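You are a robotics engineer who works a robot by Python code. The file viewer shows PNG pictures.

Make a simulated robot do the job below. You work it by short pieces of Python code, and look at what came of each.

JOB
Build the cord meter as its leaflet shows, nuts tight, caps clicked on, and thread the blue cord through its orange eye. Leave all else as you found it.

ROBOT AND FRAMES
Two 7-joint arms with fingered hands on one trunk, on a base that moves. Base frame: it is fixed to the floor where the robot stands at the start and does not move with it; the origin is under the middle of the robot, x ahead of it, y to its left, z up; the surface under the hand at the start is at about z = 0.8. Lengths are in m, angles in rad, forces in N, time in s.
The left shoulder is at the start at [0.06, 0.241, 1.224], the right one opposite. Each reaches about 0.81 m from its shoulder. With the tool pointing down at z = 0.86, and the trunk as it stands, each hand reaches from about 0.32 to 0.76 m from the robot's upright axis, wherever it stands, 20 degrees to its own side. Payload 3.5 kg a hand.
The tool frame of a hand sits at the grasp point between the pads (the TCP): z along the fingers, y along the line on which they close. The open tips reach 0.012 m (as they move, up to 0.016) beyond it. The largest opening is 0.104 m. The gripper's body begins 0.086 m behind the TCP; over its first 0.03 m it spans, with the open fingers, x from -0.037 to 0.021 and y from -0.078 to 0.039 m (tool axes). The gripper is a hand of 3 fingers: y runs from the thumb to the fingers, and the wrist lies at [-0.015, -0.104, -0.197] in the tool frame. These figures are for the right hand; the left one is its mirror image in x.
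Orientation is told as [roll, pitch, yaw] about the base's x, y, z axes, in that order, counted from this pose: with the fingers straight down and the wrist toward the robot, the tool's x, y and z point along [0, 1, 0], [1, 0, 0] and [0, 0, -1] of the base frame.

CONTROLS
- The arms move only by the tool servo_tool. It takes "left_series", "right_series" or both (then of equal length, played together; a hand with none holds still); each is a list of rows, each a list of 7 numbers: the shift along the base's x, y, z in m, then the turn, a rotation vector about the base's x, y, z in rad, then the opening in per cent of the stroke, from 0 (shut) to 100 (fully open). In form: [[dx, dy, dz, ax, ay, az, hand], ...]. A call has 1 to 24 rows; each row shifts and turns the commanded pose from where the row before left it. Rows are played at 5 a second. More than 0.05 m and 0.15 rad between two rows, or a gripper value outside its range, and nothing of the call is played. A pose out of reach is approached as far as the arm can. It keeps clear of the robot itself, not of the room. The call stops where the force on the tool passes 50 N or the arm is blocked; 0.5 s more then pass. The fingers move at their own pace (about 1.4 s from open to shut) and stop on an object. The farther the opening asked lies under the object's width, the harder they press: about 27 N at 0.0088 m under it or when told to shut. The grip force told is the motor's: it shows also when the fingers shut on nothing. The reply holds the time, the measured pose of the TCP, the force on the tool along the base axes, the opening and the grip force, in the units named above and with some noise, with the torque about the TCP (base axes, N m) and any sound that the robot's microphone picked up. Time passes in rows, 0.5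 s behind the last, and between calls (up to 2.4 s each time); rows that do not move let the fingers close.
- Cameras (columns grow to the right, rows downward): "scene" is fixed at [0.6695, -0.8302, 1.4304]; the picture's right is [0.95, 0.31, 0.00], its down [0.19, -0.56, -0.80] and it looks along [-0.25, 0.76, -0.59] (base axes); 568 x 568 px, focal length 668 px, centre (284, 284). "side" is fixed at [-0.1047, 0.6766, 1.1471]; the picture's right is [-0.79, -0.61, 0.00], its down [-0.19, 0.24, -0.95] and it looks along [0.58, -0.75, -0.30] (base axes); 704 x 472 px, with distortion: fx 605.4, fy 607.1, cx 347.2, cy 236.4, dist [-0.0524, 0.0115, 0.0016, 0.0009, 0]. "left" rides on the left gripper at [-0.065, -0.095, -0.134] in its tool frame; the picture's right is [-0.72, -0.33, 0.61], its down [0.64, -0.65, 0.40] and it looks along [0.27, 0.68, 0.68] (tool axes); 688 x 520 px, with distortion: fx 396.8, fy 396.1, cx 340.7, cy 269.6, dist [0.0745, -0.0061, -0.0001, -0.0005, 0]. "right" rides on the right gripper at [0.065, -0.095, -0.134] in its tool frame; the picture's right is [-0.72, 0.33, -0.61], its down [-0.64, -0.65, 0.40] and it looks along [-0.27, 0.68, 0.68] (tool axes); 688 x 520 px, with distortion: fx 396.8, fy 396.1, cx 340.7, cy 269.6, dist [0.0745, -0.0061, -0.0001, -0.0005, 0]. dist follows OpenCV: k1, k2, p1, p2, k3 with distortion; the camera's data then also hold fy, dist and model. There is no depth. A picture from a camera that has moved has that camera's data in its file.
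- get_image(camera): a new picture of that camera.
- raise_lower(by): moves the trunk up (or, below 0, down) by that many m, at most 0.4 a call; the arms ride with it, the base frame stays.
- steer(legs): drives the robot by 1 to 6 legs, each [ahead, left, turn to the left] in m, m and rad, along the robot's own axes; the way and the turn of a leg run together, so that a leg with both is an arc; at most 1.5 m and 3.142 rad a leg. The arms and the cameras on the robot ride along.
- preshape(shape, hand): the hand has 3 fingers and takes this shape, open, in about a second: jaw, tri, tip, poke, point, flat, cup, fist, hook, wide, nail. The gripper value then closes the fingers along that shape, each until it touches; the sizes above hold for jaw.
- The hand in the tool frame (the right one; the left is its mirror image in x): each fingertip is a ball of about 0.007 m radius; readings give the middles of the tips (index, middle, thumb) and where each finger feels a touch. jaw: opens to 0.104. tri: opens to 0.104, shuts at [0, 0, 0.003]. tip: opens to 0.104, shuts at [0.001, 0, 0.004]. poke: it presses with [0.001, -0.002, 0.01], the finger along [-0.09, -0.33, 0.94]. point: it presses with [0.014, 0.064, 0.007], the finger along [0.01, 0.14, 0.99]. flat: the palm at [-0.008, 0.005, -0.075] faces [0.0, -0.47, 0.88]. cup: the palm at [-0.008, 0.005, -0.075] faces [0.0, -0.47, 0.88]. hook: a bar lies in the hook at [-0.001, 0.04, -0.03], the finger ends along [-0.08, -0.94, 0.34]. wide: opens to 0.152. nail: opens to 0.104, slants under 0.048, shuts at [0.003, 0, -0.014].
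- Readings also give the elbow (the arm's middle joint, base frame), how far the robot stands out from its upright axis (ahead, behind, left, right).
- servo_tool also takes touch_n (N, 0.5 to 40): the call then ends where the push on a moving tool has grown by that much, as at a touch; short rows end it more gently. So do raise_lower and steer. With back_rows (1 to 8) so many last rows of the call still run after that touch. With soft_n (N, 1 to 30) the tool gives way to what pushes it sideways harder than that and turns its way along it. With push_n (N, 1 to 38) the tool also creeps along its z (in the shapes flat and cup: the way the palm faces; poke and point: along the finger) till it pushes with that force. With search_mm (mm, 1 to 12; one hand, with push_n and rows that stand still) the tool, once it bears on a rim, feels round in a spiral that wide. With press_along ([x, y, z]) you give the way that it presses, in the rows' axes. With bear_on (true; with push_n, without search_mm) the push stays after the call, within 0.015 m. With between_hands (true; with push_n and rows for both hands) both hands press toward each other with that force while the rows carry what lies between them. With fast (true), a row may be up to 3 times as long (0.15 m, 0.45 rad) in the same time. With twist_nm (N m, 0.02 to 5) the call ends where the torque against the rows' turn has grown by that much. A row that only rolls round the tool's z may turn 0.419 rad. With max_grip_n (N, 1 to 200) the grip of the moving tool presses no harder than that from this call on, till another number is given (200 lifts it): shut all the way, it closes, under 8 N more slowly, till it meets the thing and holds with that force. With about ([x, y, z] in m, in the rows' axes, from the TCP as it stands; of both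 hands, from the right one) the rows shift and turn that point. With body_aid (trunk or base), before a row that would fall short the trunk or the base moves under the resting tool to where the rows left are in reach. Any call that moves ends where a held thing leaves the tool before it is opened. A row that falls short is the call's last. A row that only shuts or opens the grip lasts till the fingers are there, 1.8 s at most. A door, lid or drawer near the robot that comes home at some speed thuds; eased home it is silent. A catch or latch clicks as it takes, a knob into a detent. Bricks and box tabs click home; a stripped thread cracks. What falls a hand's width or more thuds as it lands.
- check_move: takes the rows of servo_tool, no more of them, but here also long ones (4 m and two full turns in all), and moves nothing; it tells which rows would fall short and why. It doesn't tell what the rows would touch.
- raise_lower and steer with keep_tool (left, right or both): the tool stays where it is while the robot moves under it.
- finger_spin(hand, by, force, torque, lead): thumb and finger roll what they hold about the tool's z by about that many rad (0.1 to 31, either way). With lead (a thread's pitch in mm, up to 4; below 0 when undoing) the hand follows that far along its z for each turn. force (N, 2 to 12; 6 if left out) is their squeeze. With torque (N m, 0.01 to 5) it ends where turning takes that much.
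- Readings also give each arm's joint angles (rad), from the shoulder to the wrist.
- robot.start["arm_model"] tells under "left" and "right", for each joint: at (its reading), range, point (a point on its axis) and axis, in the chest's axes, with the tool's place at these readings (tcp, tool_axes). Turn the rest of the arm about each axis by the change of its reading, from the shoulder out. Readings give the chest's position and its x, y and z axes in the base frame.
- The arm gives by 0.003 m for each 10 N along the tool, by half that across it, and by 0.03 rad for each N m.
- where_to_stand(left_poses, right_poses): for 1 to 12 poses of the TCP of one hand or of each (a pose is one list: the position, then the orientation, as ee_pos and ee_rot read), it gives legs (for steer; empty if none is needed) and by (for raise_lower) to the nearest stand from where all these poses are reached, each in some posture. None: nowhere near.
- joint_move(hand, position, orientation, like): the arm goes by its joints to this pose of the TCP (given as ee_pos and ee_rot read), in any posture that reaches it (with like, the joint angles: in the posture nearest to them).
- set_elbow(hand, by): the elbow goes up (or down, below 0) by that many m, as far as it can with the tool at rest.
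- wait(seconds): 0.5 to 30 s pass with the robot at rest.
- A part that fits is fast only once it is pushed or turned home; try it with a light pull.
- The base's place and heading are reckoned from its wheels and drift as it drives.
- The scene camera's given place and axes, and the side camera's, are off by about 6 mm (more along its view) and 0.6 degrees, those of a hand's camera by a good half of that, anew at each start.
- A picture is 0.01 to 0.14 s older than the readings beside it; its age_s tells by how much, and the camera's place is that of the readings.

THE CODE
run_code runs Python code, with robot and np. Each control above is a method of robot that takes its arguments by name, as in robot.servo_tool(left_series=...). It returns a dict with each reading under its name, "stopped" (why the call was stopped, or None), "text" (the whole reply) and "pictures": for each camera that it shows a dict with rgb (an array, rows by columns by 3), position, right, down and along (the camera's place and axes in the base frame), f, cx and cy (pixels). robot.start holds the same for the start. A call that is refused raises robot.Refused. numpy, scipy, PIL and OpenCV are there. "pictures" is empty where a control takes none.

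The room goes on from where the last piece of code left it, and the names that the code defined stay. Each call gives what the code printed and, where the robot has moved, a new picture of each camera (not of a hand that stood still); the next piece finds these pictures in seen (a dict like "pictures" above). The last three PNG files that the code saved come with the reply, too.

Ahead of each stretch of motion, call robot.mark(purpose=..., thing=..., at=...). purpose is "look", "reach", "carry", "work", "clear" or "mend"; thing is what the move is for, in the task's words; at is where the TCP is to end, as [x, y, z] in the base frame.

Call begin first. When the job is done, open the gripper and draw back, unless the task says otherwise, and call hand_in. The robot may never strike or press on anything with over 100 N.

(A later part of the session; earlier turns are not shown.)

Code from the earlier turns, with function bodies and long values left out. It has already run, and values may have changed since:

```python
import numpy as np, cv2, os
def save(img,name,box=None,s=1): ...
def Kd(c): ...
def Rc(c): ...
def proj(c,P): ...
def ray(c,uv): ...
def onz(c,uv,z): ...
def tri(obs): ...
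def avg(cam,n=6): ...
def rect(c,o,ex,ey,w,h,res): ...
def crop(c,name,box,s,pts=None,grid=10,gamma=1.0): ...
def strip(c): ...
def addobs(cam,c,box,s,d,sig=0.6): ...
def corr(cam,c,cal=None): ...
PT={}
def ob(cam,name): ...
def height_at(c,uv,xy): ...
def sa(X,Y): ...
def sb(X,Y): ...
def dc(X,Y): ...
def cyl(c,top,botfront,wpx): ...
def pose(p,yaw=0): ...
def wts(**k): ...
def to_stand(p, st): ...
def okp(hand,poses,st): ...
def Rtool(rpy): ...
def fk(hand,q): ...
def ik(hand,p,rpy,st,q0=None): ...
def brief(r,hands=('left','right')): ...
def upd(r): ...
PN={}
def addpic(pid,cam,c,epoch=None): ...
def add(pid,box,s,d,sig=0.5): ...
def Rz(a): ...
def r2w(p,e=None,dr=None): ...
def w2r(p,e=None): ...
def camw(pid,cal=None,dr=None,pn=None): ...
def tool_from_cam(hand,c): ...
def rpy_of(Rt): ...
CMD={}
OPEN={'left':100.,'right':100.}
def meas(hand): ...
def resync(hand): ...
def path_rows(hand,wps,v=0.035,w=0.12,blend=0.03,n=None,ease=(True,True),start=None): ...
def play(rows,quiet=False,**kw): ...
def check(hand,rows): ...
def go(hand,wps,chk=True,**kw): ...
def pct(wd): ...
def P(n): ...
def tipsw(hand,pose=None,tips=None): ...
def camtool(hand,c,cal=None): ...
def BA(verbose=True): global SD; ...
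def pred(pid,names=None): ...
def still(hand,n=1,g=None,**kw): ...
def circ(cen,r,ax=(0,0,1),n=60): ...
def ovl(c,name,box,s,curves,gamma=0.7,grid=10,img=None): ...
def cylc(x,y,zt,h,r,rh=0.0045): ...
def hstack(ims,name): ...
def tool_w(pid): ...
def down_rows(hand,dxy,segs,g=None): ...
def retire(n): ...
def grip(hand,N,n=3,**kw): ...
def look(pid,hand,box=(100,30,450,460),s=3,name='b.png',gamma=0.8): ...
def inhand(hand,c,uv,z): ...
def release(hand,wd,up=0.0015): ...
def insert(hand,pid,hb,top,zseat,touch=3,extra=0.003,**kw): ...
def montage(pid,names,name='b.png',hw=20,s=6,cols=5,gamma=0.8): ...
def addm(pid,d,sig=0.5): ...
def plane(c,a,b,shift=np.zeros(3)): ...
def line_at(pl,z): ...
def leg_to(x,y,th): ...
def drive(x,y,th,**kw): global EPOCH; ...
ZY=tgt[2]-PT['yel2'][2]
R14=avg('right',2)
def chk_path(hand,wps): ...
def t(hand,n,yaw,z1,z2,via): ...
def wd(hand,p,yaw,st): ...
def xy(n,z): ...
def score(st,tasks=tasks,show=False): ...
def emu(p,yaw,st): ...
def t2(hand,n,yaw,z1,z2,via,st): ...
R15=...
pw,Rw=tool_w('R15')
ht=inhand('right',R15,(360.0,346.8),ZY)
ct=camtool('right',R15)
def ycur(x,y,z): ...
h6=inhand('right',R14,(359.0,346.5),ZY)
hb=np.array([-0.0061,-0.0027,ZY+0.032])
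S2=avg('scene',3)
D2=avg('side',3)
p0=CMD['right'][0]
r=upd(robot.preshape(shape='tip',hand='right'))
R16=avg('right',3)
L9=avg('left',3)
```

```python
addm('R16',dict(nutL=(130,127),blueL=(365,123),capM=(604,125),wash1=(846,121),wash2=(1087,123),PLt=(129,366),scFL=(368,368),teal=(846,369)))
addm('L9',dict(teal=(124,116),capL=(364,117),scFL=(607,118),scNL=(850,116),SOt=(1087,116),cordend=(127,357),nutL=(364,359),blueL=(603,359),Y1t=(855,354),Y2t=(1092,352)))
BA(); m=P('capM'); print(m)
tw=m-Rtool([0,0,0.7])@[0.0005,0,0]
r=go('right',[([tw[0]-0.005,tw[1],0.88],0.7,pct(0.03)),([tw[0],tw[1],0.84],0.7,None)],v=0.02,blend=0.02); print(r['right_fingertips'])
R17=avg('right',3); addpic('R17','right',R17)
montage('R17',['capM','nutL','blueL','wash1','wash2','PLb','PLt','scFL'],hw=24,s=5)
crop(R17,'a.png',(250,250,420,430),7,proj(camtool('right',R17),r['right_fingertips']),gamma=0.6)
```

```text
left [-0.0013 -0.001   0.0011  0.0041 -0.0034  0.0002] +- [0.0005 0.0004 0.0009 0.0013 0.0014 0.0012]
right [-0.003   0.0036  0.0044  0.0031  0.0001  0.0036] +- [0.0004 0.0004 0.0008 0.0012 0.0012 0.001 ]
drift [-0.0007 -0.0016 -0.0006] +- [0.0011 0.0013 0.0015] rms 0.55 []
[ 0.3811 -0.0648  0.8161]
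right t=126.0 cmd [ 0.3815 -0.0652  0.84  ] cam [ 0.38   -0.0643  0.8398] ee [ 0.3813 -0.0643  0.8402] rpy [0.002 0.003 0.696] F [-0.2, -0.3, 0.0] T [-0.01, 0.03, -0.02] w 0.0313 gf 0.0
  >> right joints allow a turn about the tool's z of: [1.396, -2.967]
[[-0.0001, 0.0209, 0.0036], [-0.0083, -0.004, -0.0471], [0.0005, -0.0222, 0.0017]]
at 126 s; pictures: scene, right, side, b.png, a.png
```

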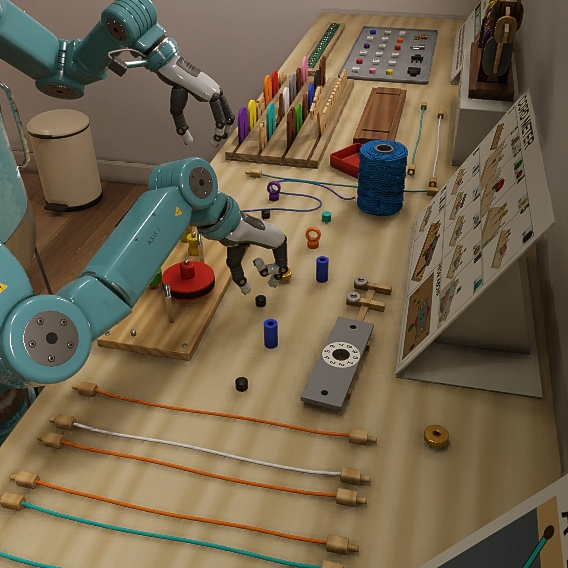

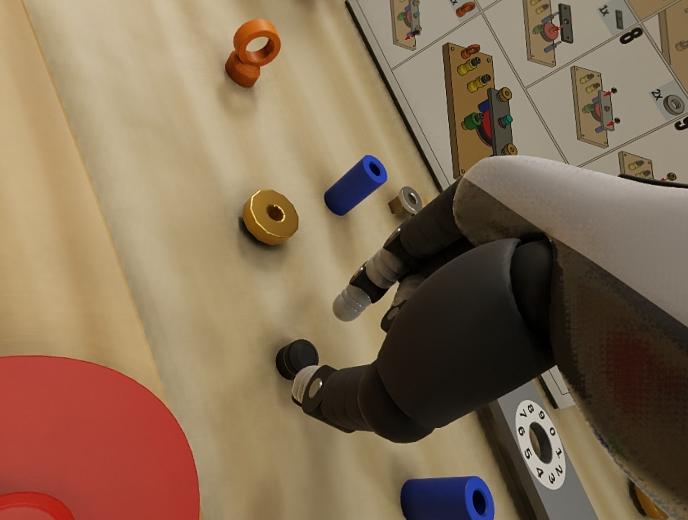

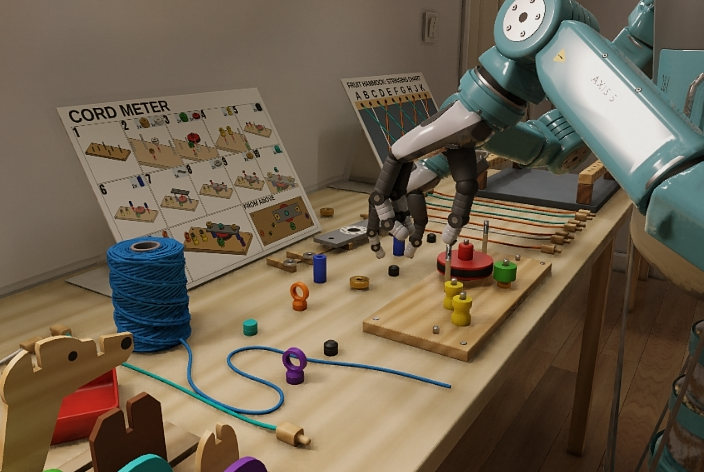

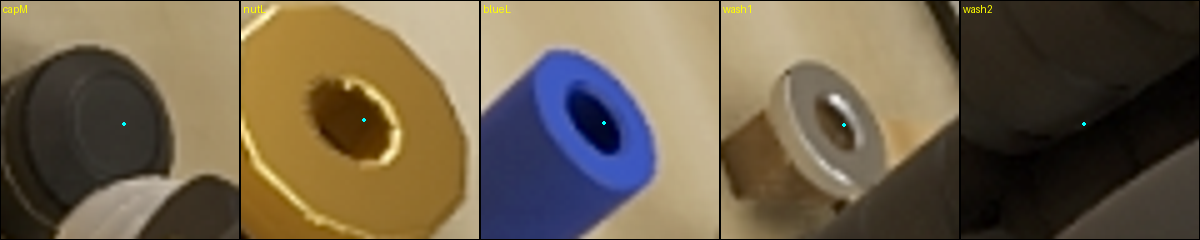

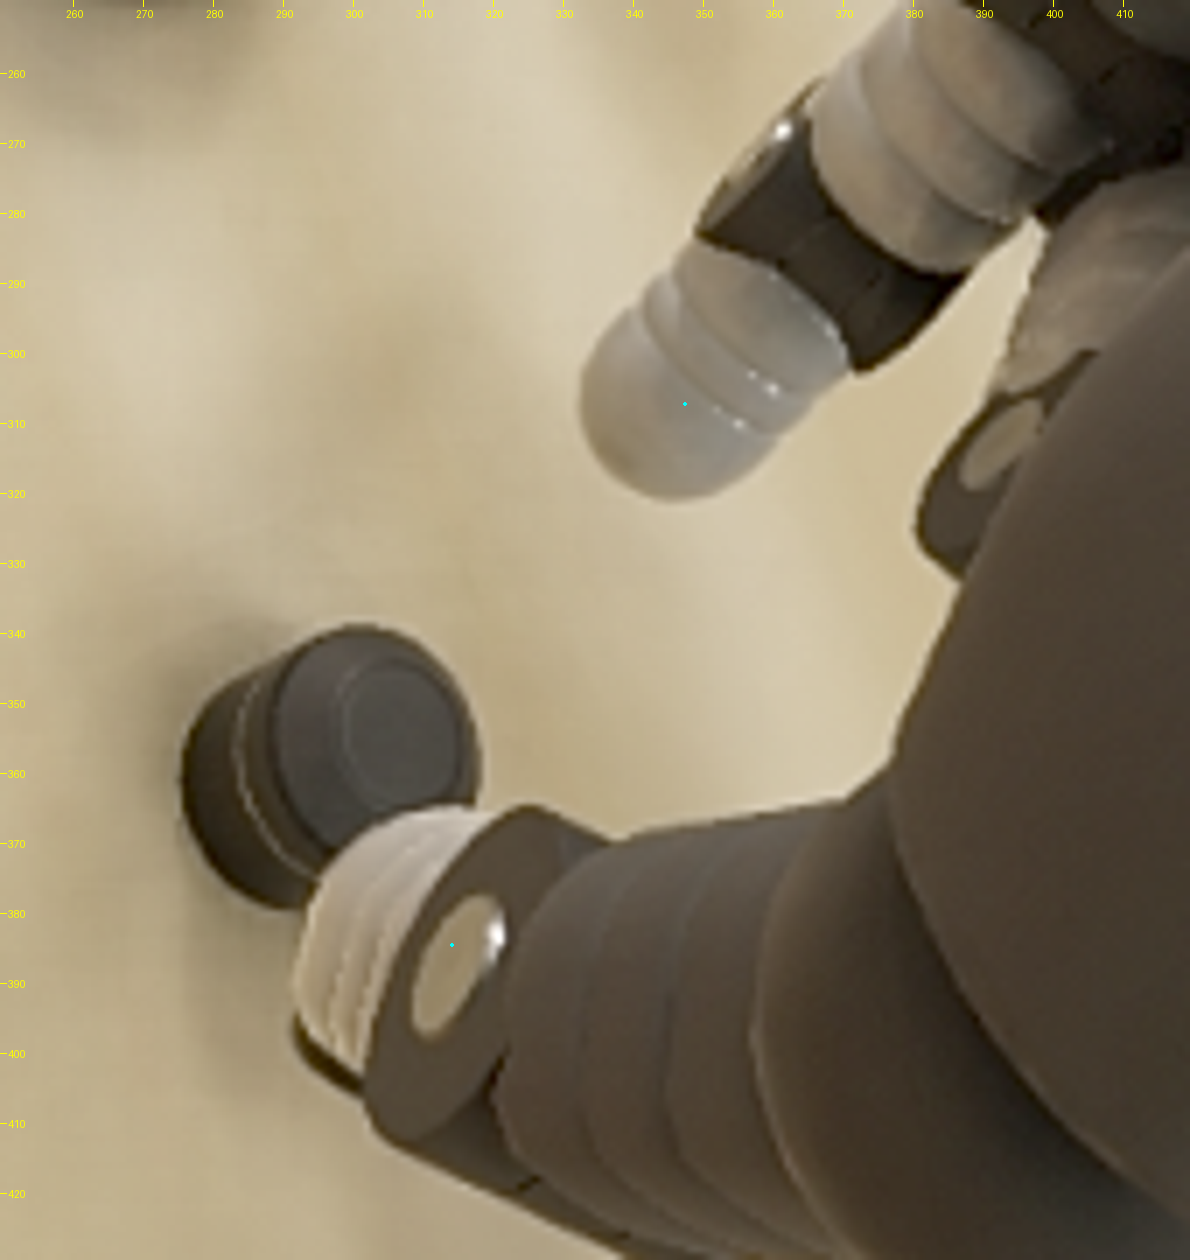

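```python
addm('R17',dict(capM=(114,124),nutL=(353,120),blueL=(595,120),wash1=(838,121)))
BA(False); pw,Rw=tool_w('R17'); print(PN['R17'],pw,PT['capM'])
tgt=PT['capM']-Rw@[0.0003,-0.0005,0]; tgt[2]=PT['capM'][2]-0.0012; d=tgt-pw; print(d); ZC=tgt[2]-PT['capM'][2]
p0=CMD['right'][0]
r=go('right',[(p0+[d[0],d[1],-0.008],None,None),(p0+d,None,None)],v=0.008,blend=0.004)
r=grip('right',14,5)
R18=avg('right',2); addpic('R18','right',R18); crop(R18,'a.png',(280,290,390,400),8,gamma=0.5)
```

```text
[ 0.0006 -0.0002  0.0003  0.     -0.     -0.0003] [ 0.3803 -0.0665  0.84  ] [ 0.3805 -0.0667  0.8161]
[ 0.0008 -0.0001 -0.0251]
right t=127.2 cmd [ 0.3823 -0.0653  0.8149] cam [ 0.3827 -0.0655  0.8159] ee [ 0.3817 -0.0657  0.8136] rpy [0.002 0.003 0.695] F [-0.5, 0.0, 0.1] T [0.01, 0.0, 0.0] w 0.0316 gf 0.0
  >> right joints allow a turn about the tool's z of: [1.571, -2.618]
right t=129.6 cmd [ 0.3823 -0.0653  0.8149] cam [ 0.3827 -0.0654  0.816 ] ee [ 0.3817 -0.0656  0.8136] rpy [0.002 0.002 0.695] F [0.6, -1.1, -0.8] T [0.01, 0.04, 0.0] w 0.0145 gf 13.8
  >> right joints allow a turn about the tool's z of: [1.571, -2.618]
[[0.0011, 0.0108, 0.0029], [-0.0093, -0.0032, -0.0573], [0.0, -0.0148, 0.0026]] [[0.0004, 0.0074, 0.0029], None, [0.0011, -0.0099, 0.002]]
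at 130 s; pictures: scene, right, side, a.png
```

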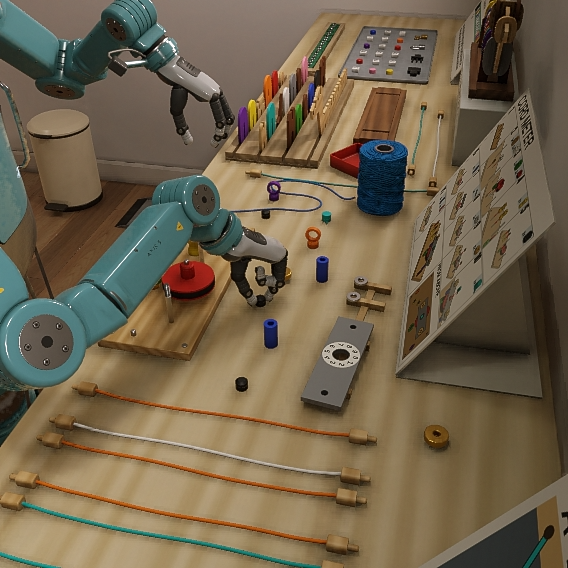

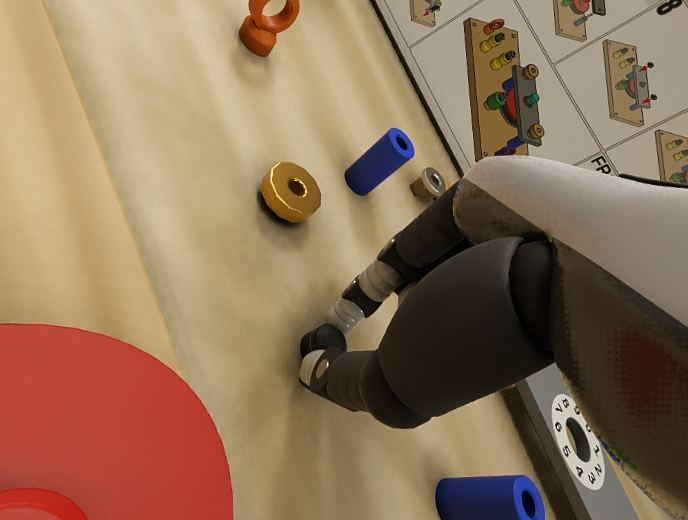

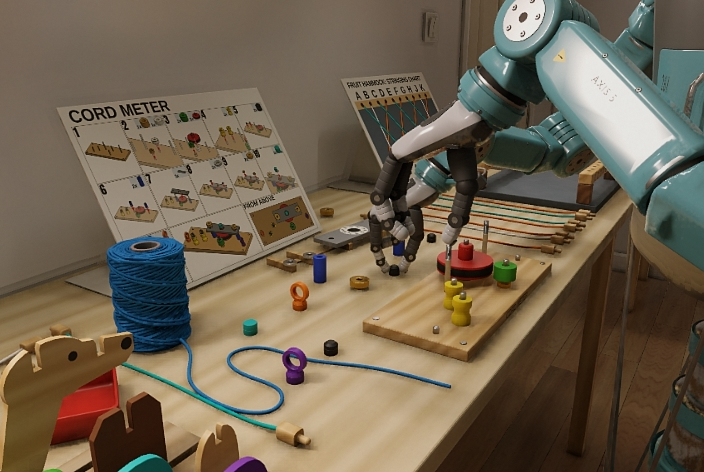

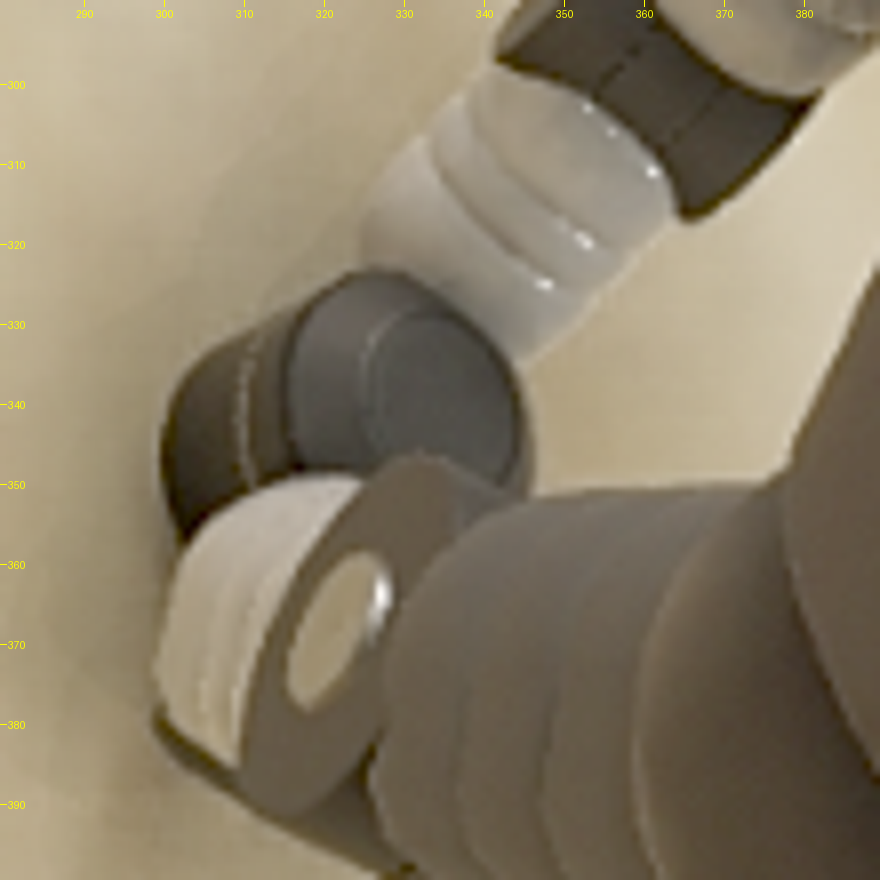

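```python
retire('capM')
p0=CMD['right'][0]; tg=P('Y2t')-Rtool([0,0,0.7])@[0.001,-0.0015,0]
robot.mark(purpose='carry',thing='black cap to the second yellow roller',at=[tg[0],tg[1],0.864])
r=go('right',[([p0[0],p0[1],0.86],None,None),([0.33,0.0,0.908],None,None),([tg[0]+0.005,tg[1],0.908],None,None),([tg[0],tg[1],0.885],None,None)],v=0.03,blend=0.018)
if r:
    print(r['right_fingertips'],r.get('right_touch'),r['right_elbow'],r['right_joint angles'])
    R19=avg('right',3); addpic('R19','right',R19)
    montage('R19',['Y2t','Y1t','PLt','PLb','SOt','scFL','scNL','capL','teal','cordend'])
    crop(R19,'a.png',(260,290,390,410),8,gamma=0.5)
```

```text
right t=132.3 cmd [0.2351 0.0178 0.885 ] cam [0.2346 0.0177 0.8832] ee [0.2333 0.0178 0.8838] rpy [0.003 0.    0.702] F [0.1, -0.5, -0.4] T [-0.02, -0.01, 0.01] w 0.0145 gf 14.3
  >> right joints allow a turn about the tool's z of: [0.524, -3.665]
[[0.0005, 0.0114, 0.004], [-0.0099, -0.003, -0.0594], [0.0, -0.0148, 0.0026]] [[0.0016, 0.0065, 0.0039], None, [0.0007, -0.0093, 0.002]] [0.2172, -0.3106, 0.9672] [0.632, 0.047, -1.117, 1.939, -0.028, -1.733, 0.941]
at 132 s; pictures: scene, right, side, b.png, a.png
```

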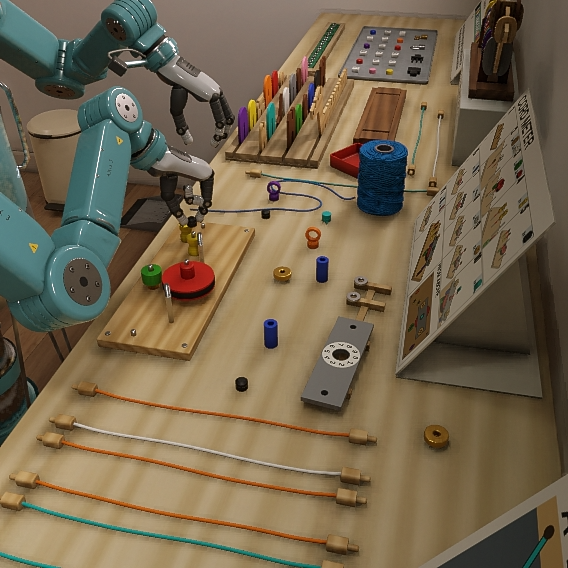

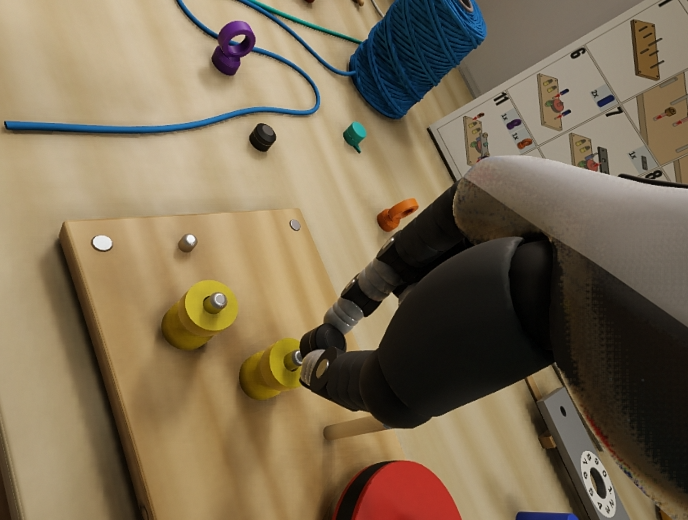

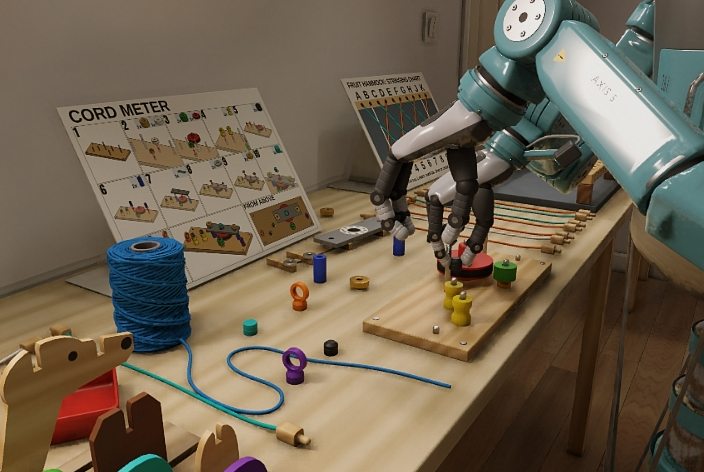

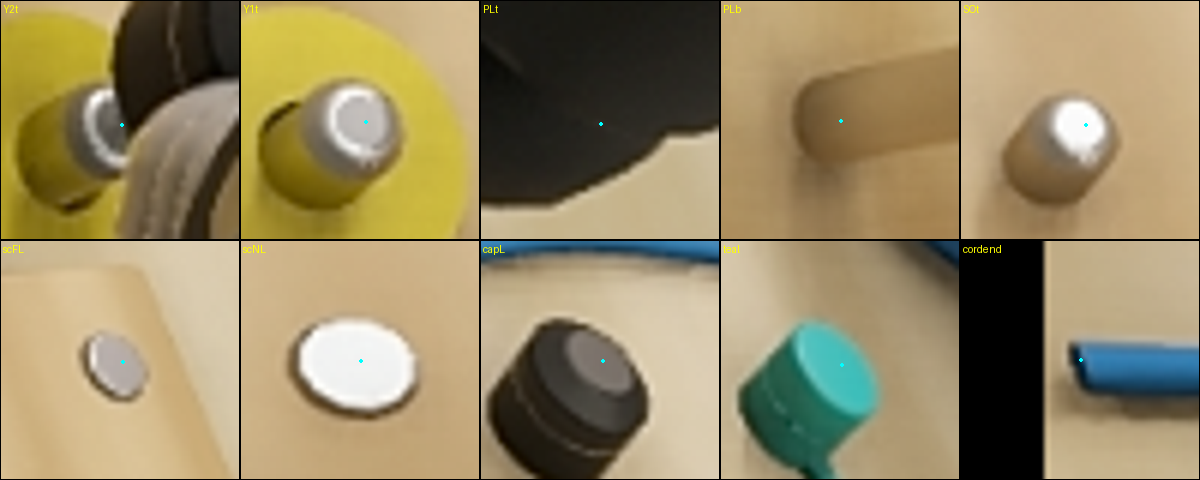

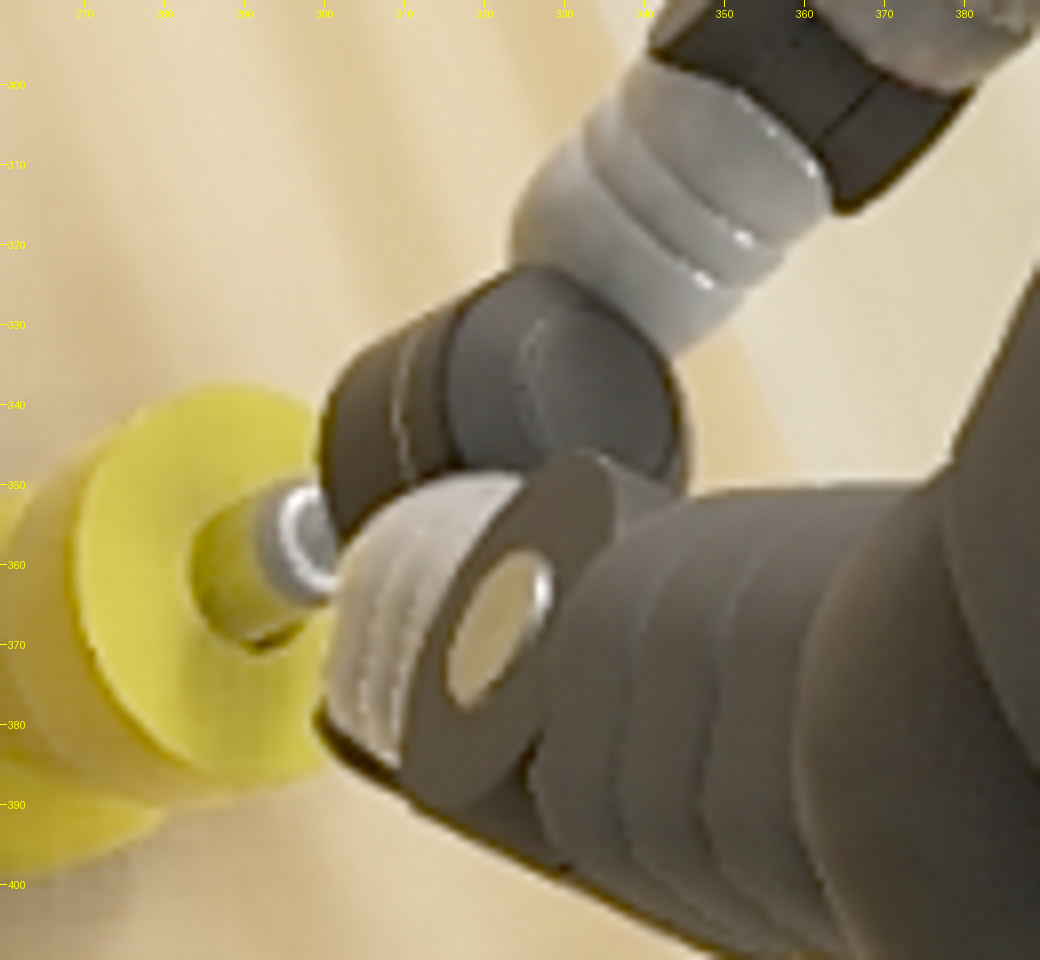

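```python
addm('R19',dict(Y2t=(115,126),Y1t=(358,122),PLb=(830,121),SOt=(1079,125),scFL=(118,365),scNL=(356,365),capL=(599,363),teal=(835,367),cordend=(1078,366)))
BA(False); pw,Rw=tool_w('R19'); print(PN['R19'],pw,rpy_of(Rw))
ht=inhand('right',R19,(334.3,339.5),ZC); print(ht, 'pin in tool',Rw.T@(PT['Y2t']-pw))
def ccur(x,y,z): return [circ([x,y,z],0.005),circ([x,y,z+0.003],0.008),circ([x,y,z+0.014],0.008)]
x,y,z=PT['capM_0']
hstack([ovl(camtool('right',R19),None,(290,315,355,365),10,ccur(*ht),gamma=0.5),ovl(camw('R17'),None,(268,333,328,385),10,[circ([x,y,z],0.005),circ([x,y,z-0.003],0.008),circ([x,y,z-0.014],0.008)],gamma=0.5)],'a.png')
```

```text
[ 0.0001 -0.0002  0.0008  0.     -0.0002 -0.    ] [0.2344 0.0157 0.884 ] [ 0.0027 -0.0001  0.7015]
[ 0.0017 -0.0017 -0.0012] pin in tool [ 0.0009 -0.0011  0.0271]
at 132 s; pictures: a.png
```

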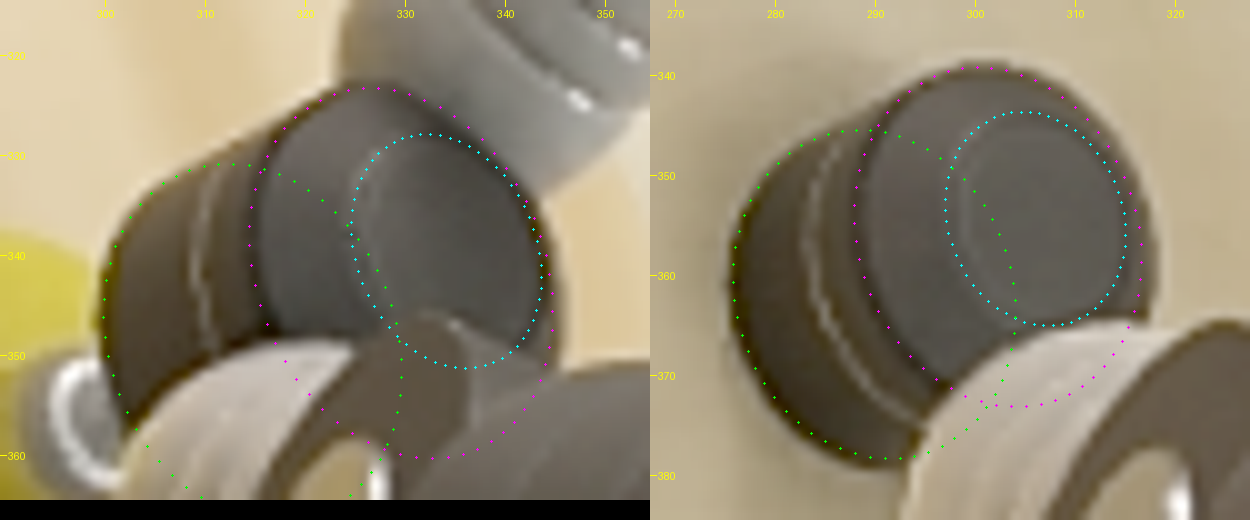

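```python
hb=np.array([0.0014,-0.0014,ZC+0.014]); b=pw+Rw@hb; d=PT['Y2t']-b; gap=-d[2]; print(d)
z0=CMD['right'][0][2]
r=play({'right':down_rows('right',d,[(gap-0.003,0.004),(0.012,0.001)])},touch_n=4); print('past pin top',z0-CMD['right'][0][2]-gap, r['right_fingertips'],r.get('right_touch'))
R20=avg('right',2);S2=avg('scene',3);D2=avg('side',3); hstack([crop(R20,None,(270,300,370,400),5,gamma=0.5),crop(S2,None,(170,205,220,255),9,gamma=0.7),crop(D2,None,(425,255,480,310),8,gamma=0.7)],'a.png')
```

```text
[ 0.0006 -0.0002 -0.0143]
right t=136.0 cmd [0.2356 0.0176 0.8617] cam [0.2362 0.0179 0.8651] ee [0.2341 0.018  0.8639] rpy [0.003 0.002 0.701] F [0.6, -0.2, 1.8] T [0.0, -0.02, 0.0] w 0.0141 gf 13.9
STOPPED: stopped in row 15 (right hand): the force on the tool changed by as much as was asked; the commanded pose now lies on the row's line, as far along as the tool got
  >> right joints allow a turn about the tool's z of: [0.524, -3.491] | stopped in row 15 (right hand): the force on the tool changed by as much as was asked; the commanded pose now lies on the row's line, as far along as the tool got
past pin top 0.0056054339639108886 [[0.0005, 0.0114, 0.004], [-0.0089, -0.0017, -0.0593], [0.0007, -0.0139, 0.0017]] [[0.0009, 0.0078, 0.0043], None, [0.0009, -0.0086, 0.0016]]
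at 136 s; pictures: scene, right, side, a.png
```

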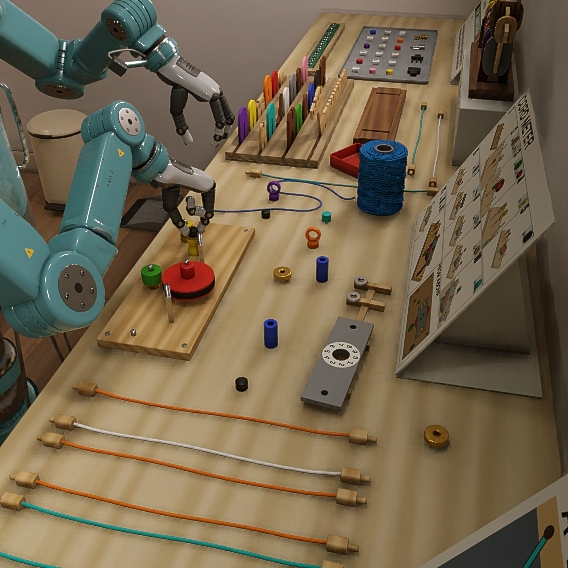

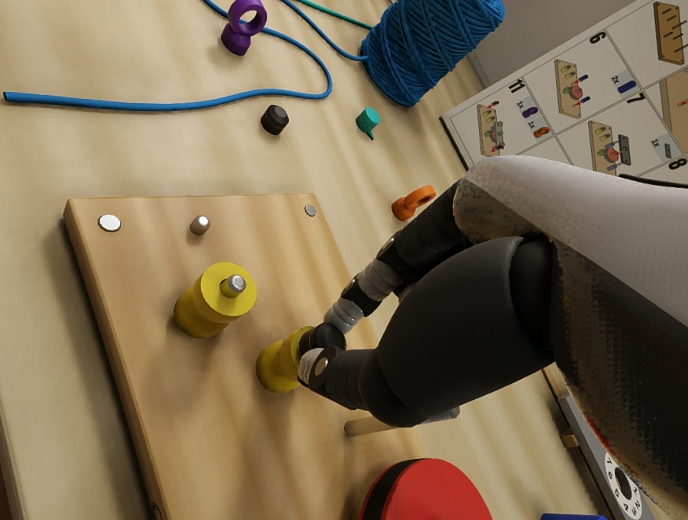

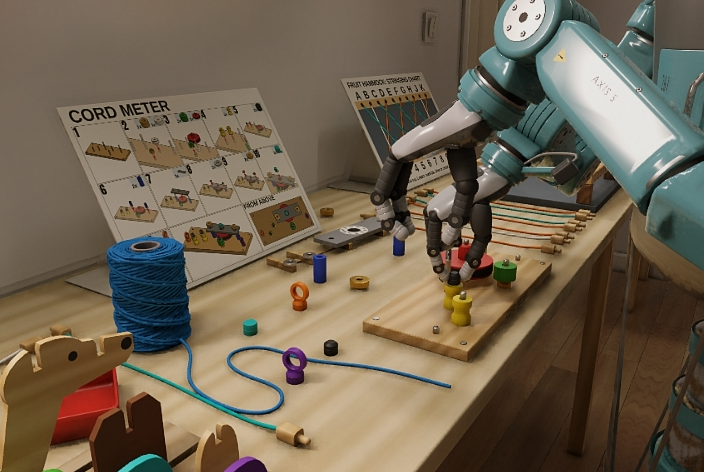

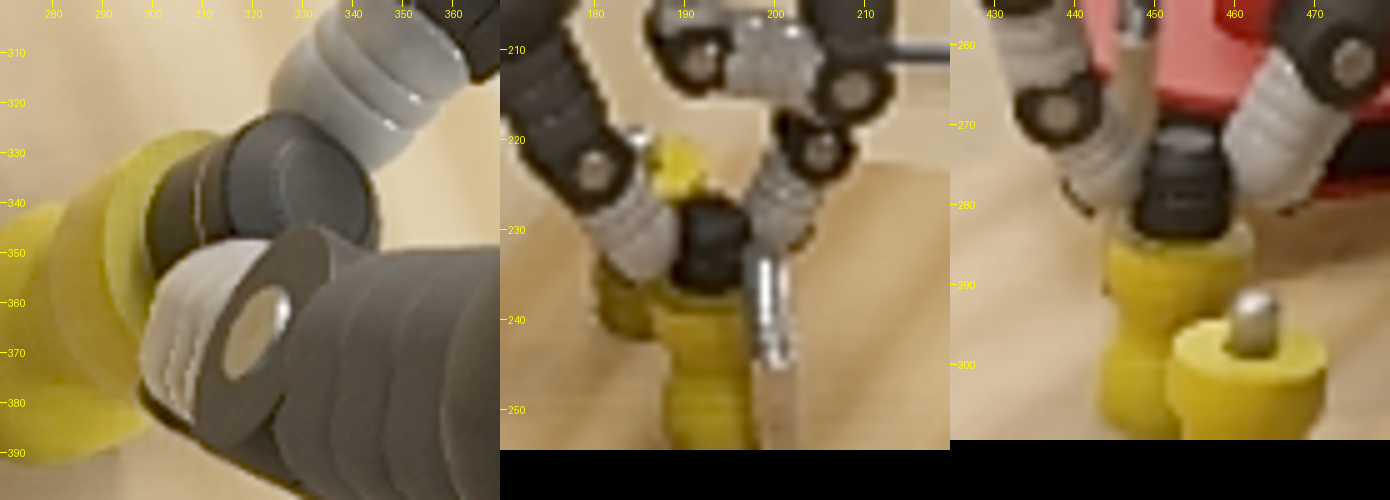

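```python
z0=CMD['right'][0][2]
r=still('right',5,push_n=12,max_grip_n=20); print(z0-CMD['right'][0][2], r['right_fingertips'],r.get('right_touch')); print([k for k in r if 'sound' in k or 'hear' in k])
R20=avg('right',2);S2=avg('scene',3);D2=avg('side',3); hstack([crop(R20,None,(270,300,370,400),5,gamma=0.5),crop(S2,None,(170,205,220,255),9,gamma=0.7),crop(D2,None,(425,255,480,310),8,gamma=0.7)],'a.png')
```

```text
right t=137.3 cmd [0.2362 0.0179 0.8651] cam [0.2356 0.0186 0.8619] ee [0.2366 0.0177 0.8617] rpy [ 0.005 -0.004  0.701] F [0.3, -5.1, 12.2] T [-0.02, 0.01, -0.05] w 0.0132 gf 20.6
  >> right joints allow a turn about the tool's z of: [0.524, -3.316] | heard: snap
0.0031846195789186904 [[0.0051, 0.0097, 0.0038], [-0.0089, -0.0017, -0.0593], [-0.0013, -0.0135, 0.0014]] [[0.0045, 0.0068, 0.0042], None, [0.0001, -0.0103, 0.002]]
['heard']
at 137 s; pictures: scene, side, a.png
```

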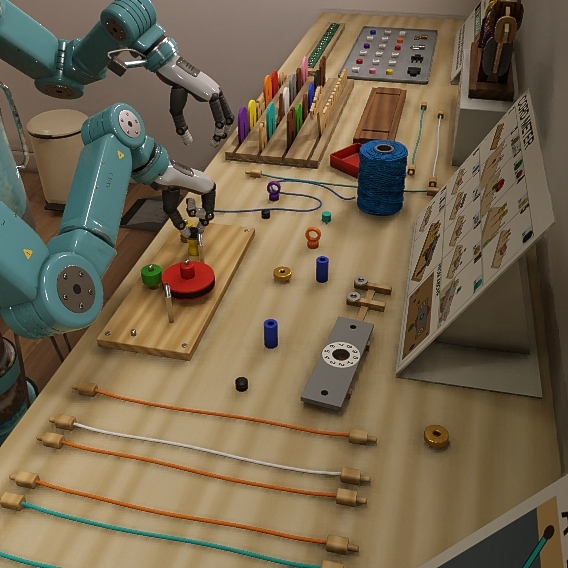

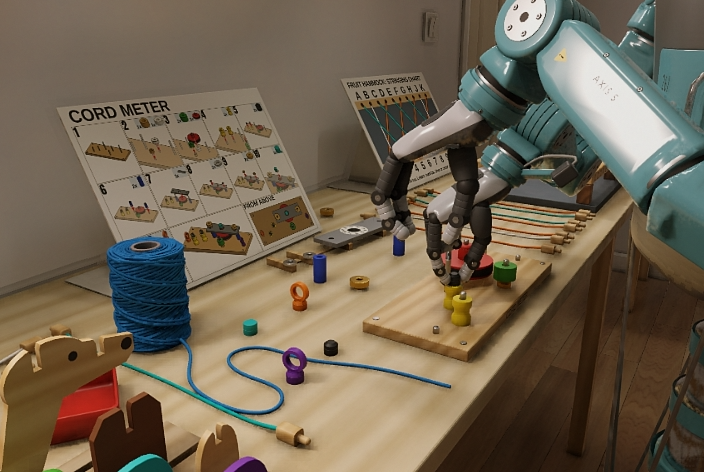

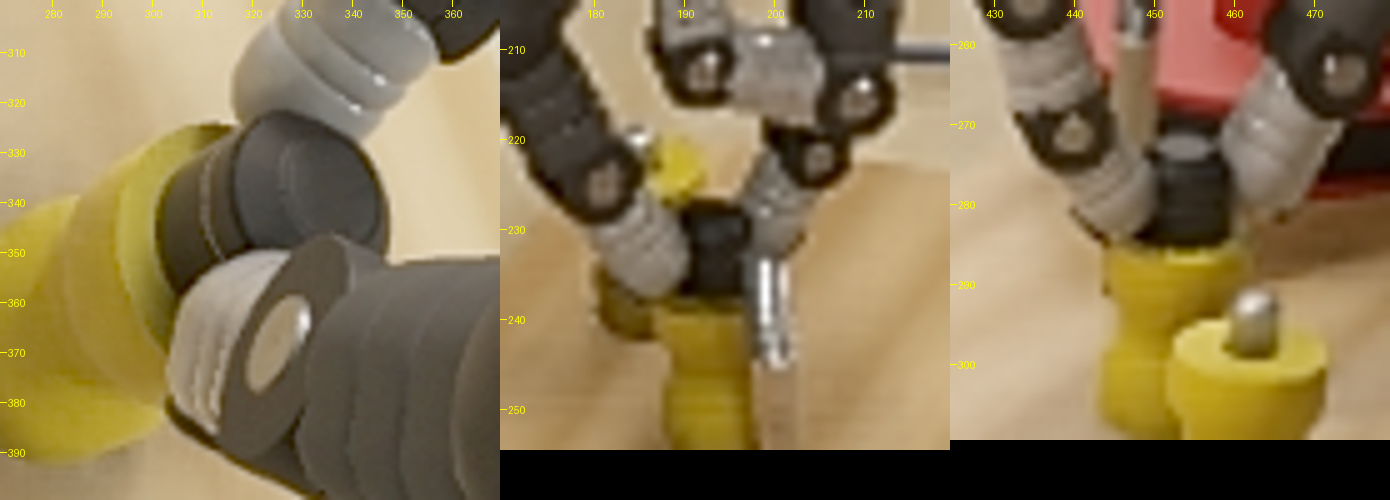

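```python
z0=CMD['right'][0][2]
r=play({'right':[[0,0,0.0013,0,0,0,0]]*3+[[0,0,0.0006,0,0,0,0]]*2+[[0,0,0,0,0,0,0]]*3},max_grip_n=10); print(r['right_fingertips'],r.get('right_touch'))
D2=avg('side',3); crop(D2,'a.png',(425,255,480,310),10,gamma=0.7)
```

```text
right t=139.0 cmd [0.2356 0.0186 0.867 ] cam [0.2352 0.0174 0.8639] ee [0.2367 0.0187 0.8621] rpy [0.002 0.    0.702] F [0.7, -1.1, 3.5] T [-0.01, -0.01, 0.03] w 0.0132 gf 10.1
  >> right joints allow a turn about the tool's z of: [0.524, -3.491]
[[0.0013, 0.0112, 0.004], [-0.0089, -0.0017, -0.0593], [0.0018, -0.0149, 0.0018]] [[0.0003, 0.0067, 0.0041], None, [0.0006, -0.011, 0.0029]]
at 139 s; pictures: scene, side, a.png
```

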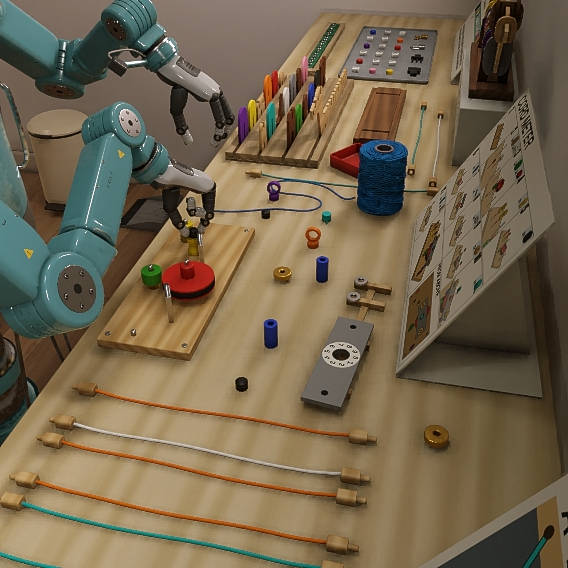

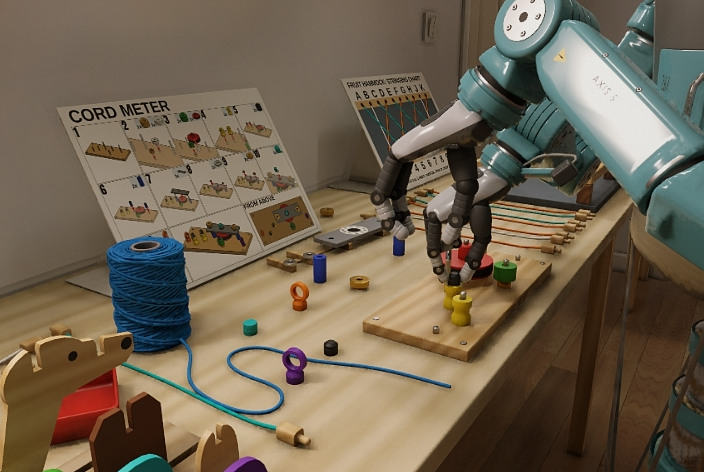

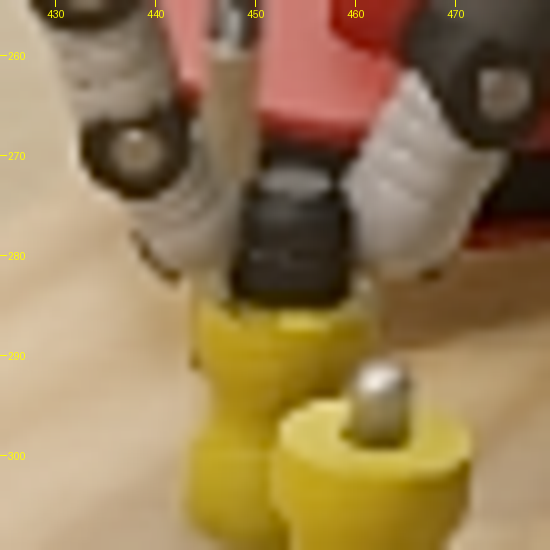

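```python
r=play({'right':[[0,0,0.0012,0,0,0,0]]*3+[[0,0,0,0,0,0,0]]*3}); print(r['right_fingertips'],r.get('right_touch'))
D2=avg('side',3); crop(D2,'a.png',(425,255,480,310),10,gamma=0.7)
```

```text
right t=140.5 cmd [0.2356 0.0186 0.8706] cam [0.236  0.0184 0.8646] ee [0.2355 0.0185 0.8631] rpy [ 0.003 -0.     0.704] F [0.6, -1.5, -2.7] T [-0.02, 0.01, 0.04] w 0.0132 gf 9.9
  >> right joints allow a turn about the tool's z of: [0.524, -3.491]
[[0.0013, 0.0112, 0.004], [-0.0089, -0.0017, -0.0593], [0.0024, -0.015, 0.0027]] [[0.0009, 0.0064, 0.0033], None, [0.0012, -0.0102, 0.0021]]
at 141 s; pictures: scene, side, a.png
```

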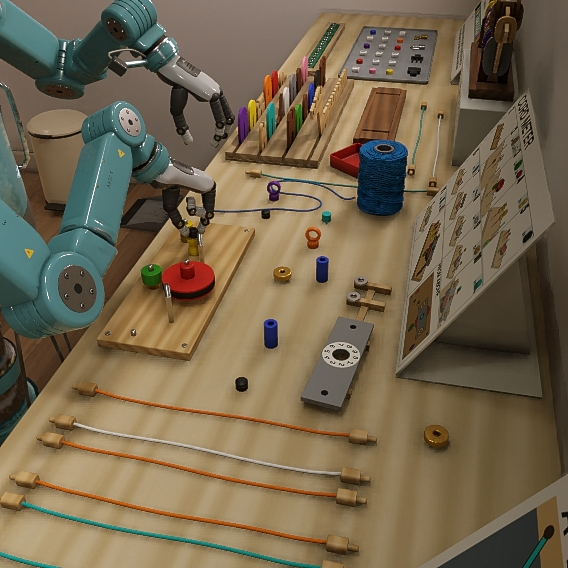

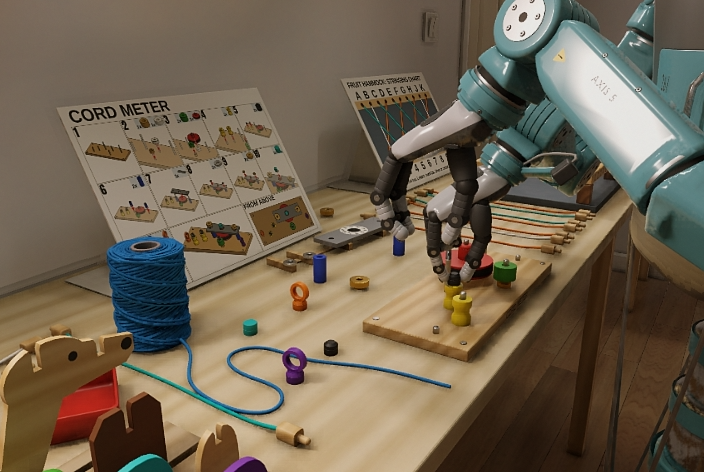

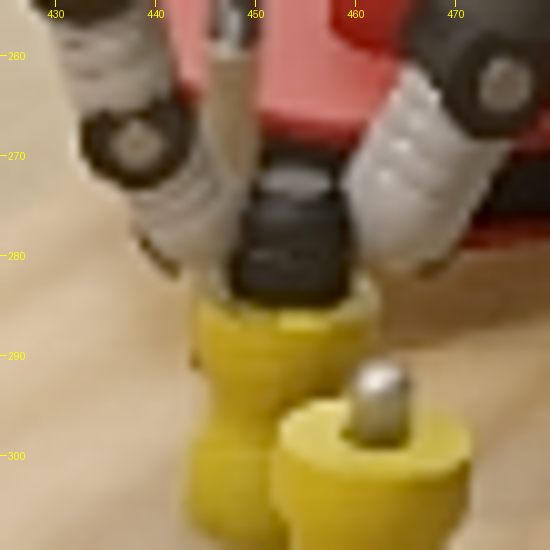

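```python
def cord_poly(pid,z=0.8045):
    c=camw(pid); im=c['rgb'].astype(int); m=(im[...,2]>im[...,0]+45)&(im[...,1]>im[...,0]+15)&(im[...,2]>im[...,1]+12)
    v,u=np.nonzero(m); return onz(c,np.c_[u,v],z)
cp=cord_poly('R19'); cp=cp[(cp[:,0]<0.36)&(cp[:,1]<0.235)&(cp[:,1]>0.15)]
for x in np.arange(0.15,0.36,0.02):
    s_=cp[np.abs(cp[:,0]-x)<0.003]
    if len(s_): print(round(x,3),s_[:,1].mean().round(4),s_[:,1].std().round(4))
print(PT['capL'],PT['capR'])
p0=meas('right')[0]
robot.mark(purpose='clear',thing='black cap',at=[p0[0],p0[1],0.9])
release('right',0.028); resync('right'); p0=CMD['right'][0]
robot.mark(purpose='reach',thing='black caps',at=[*P('capR')[:2],0.815])
tw=P('capR')-Rtool([0,0,0.8])@[0.0005,-0.001,0]
r=go('right',[([p0[0],p0[1],0.905],None,None),([0.34,-0.05,0.915],0.75,pct(0.03)),([tw[0],tw[1],0.885],0.8,None),([tw[0],tw[1],0.84],0.8,None)],v=0.033,blend=0.02)
R21=avg('right',3); addpic('R21','right',R21)
montage('R21',['capR','blueR','nutL','blueL','wash1','wash2','phL','PRt','scFR','bFR'],hw=24,s=5,gamma=0.6)
```

```text
0.15 0.1682 0.0011
0.17 0.1713 0.0012
0.19 0.1743 0.0012
0.21 0.1784 0.0012
0.23 0.1836 0.0014
0.25 0.1911 0.0014
0.27 0.2008 0.0016
0.29 0.2106 0.0014
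0.31 0.2183 0.0013
0.33 0.2221 0.0014
0.35 0.2245 0.0014
[0.2988 0.187  0.816 ] [ 0.4178 -0.2463  0.8162]
  >> right joints allow a turn about the tool's z of: [0.524, -3.491]
released 0.0272 None
right t=146.0 cmd [ 0.4193 -0.2439  0.84  ] cam [ 0.4197 -0.2445  0.8399] ee [ 0.4181 -0.2445  0.8367] rpy [-0.002 -0.001  0.794] F [-0.4, 0.1, 0.0] T [-0.01, 0.02, -0.02] w 0.0282 gf 0.0
  >> right joints allow a turn about the tool's z of: [1.745, -3.665]
at 146 s; pictures: scene, right, side, b.png
```

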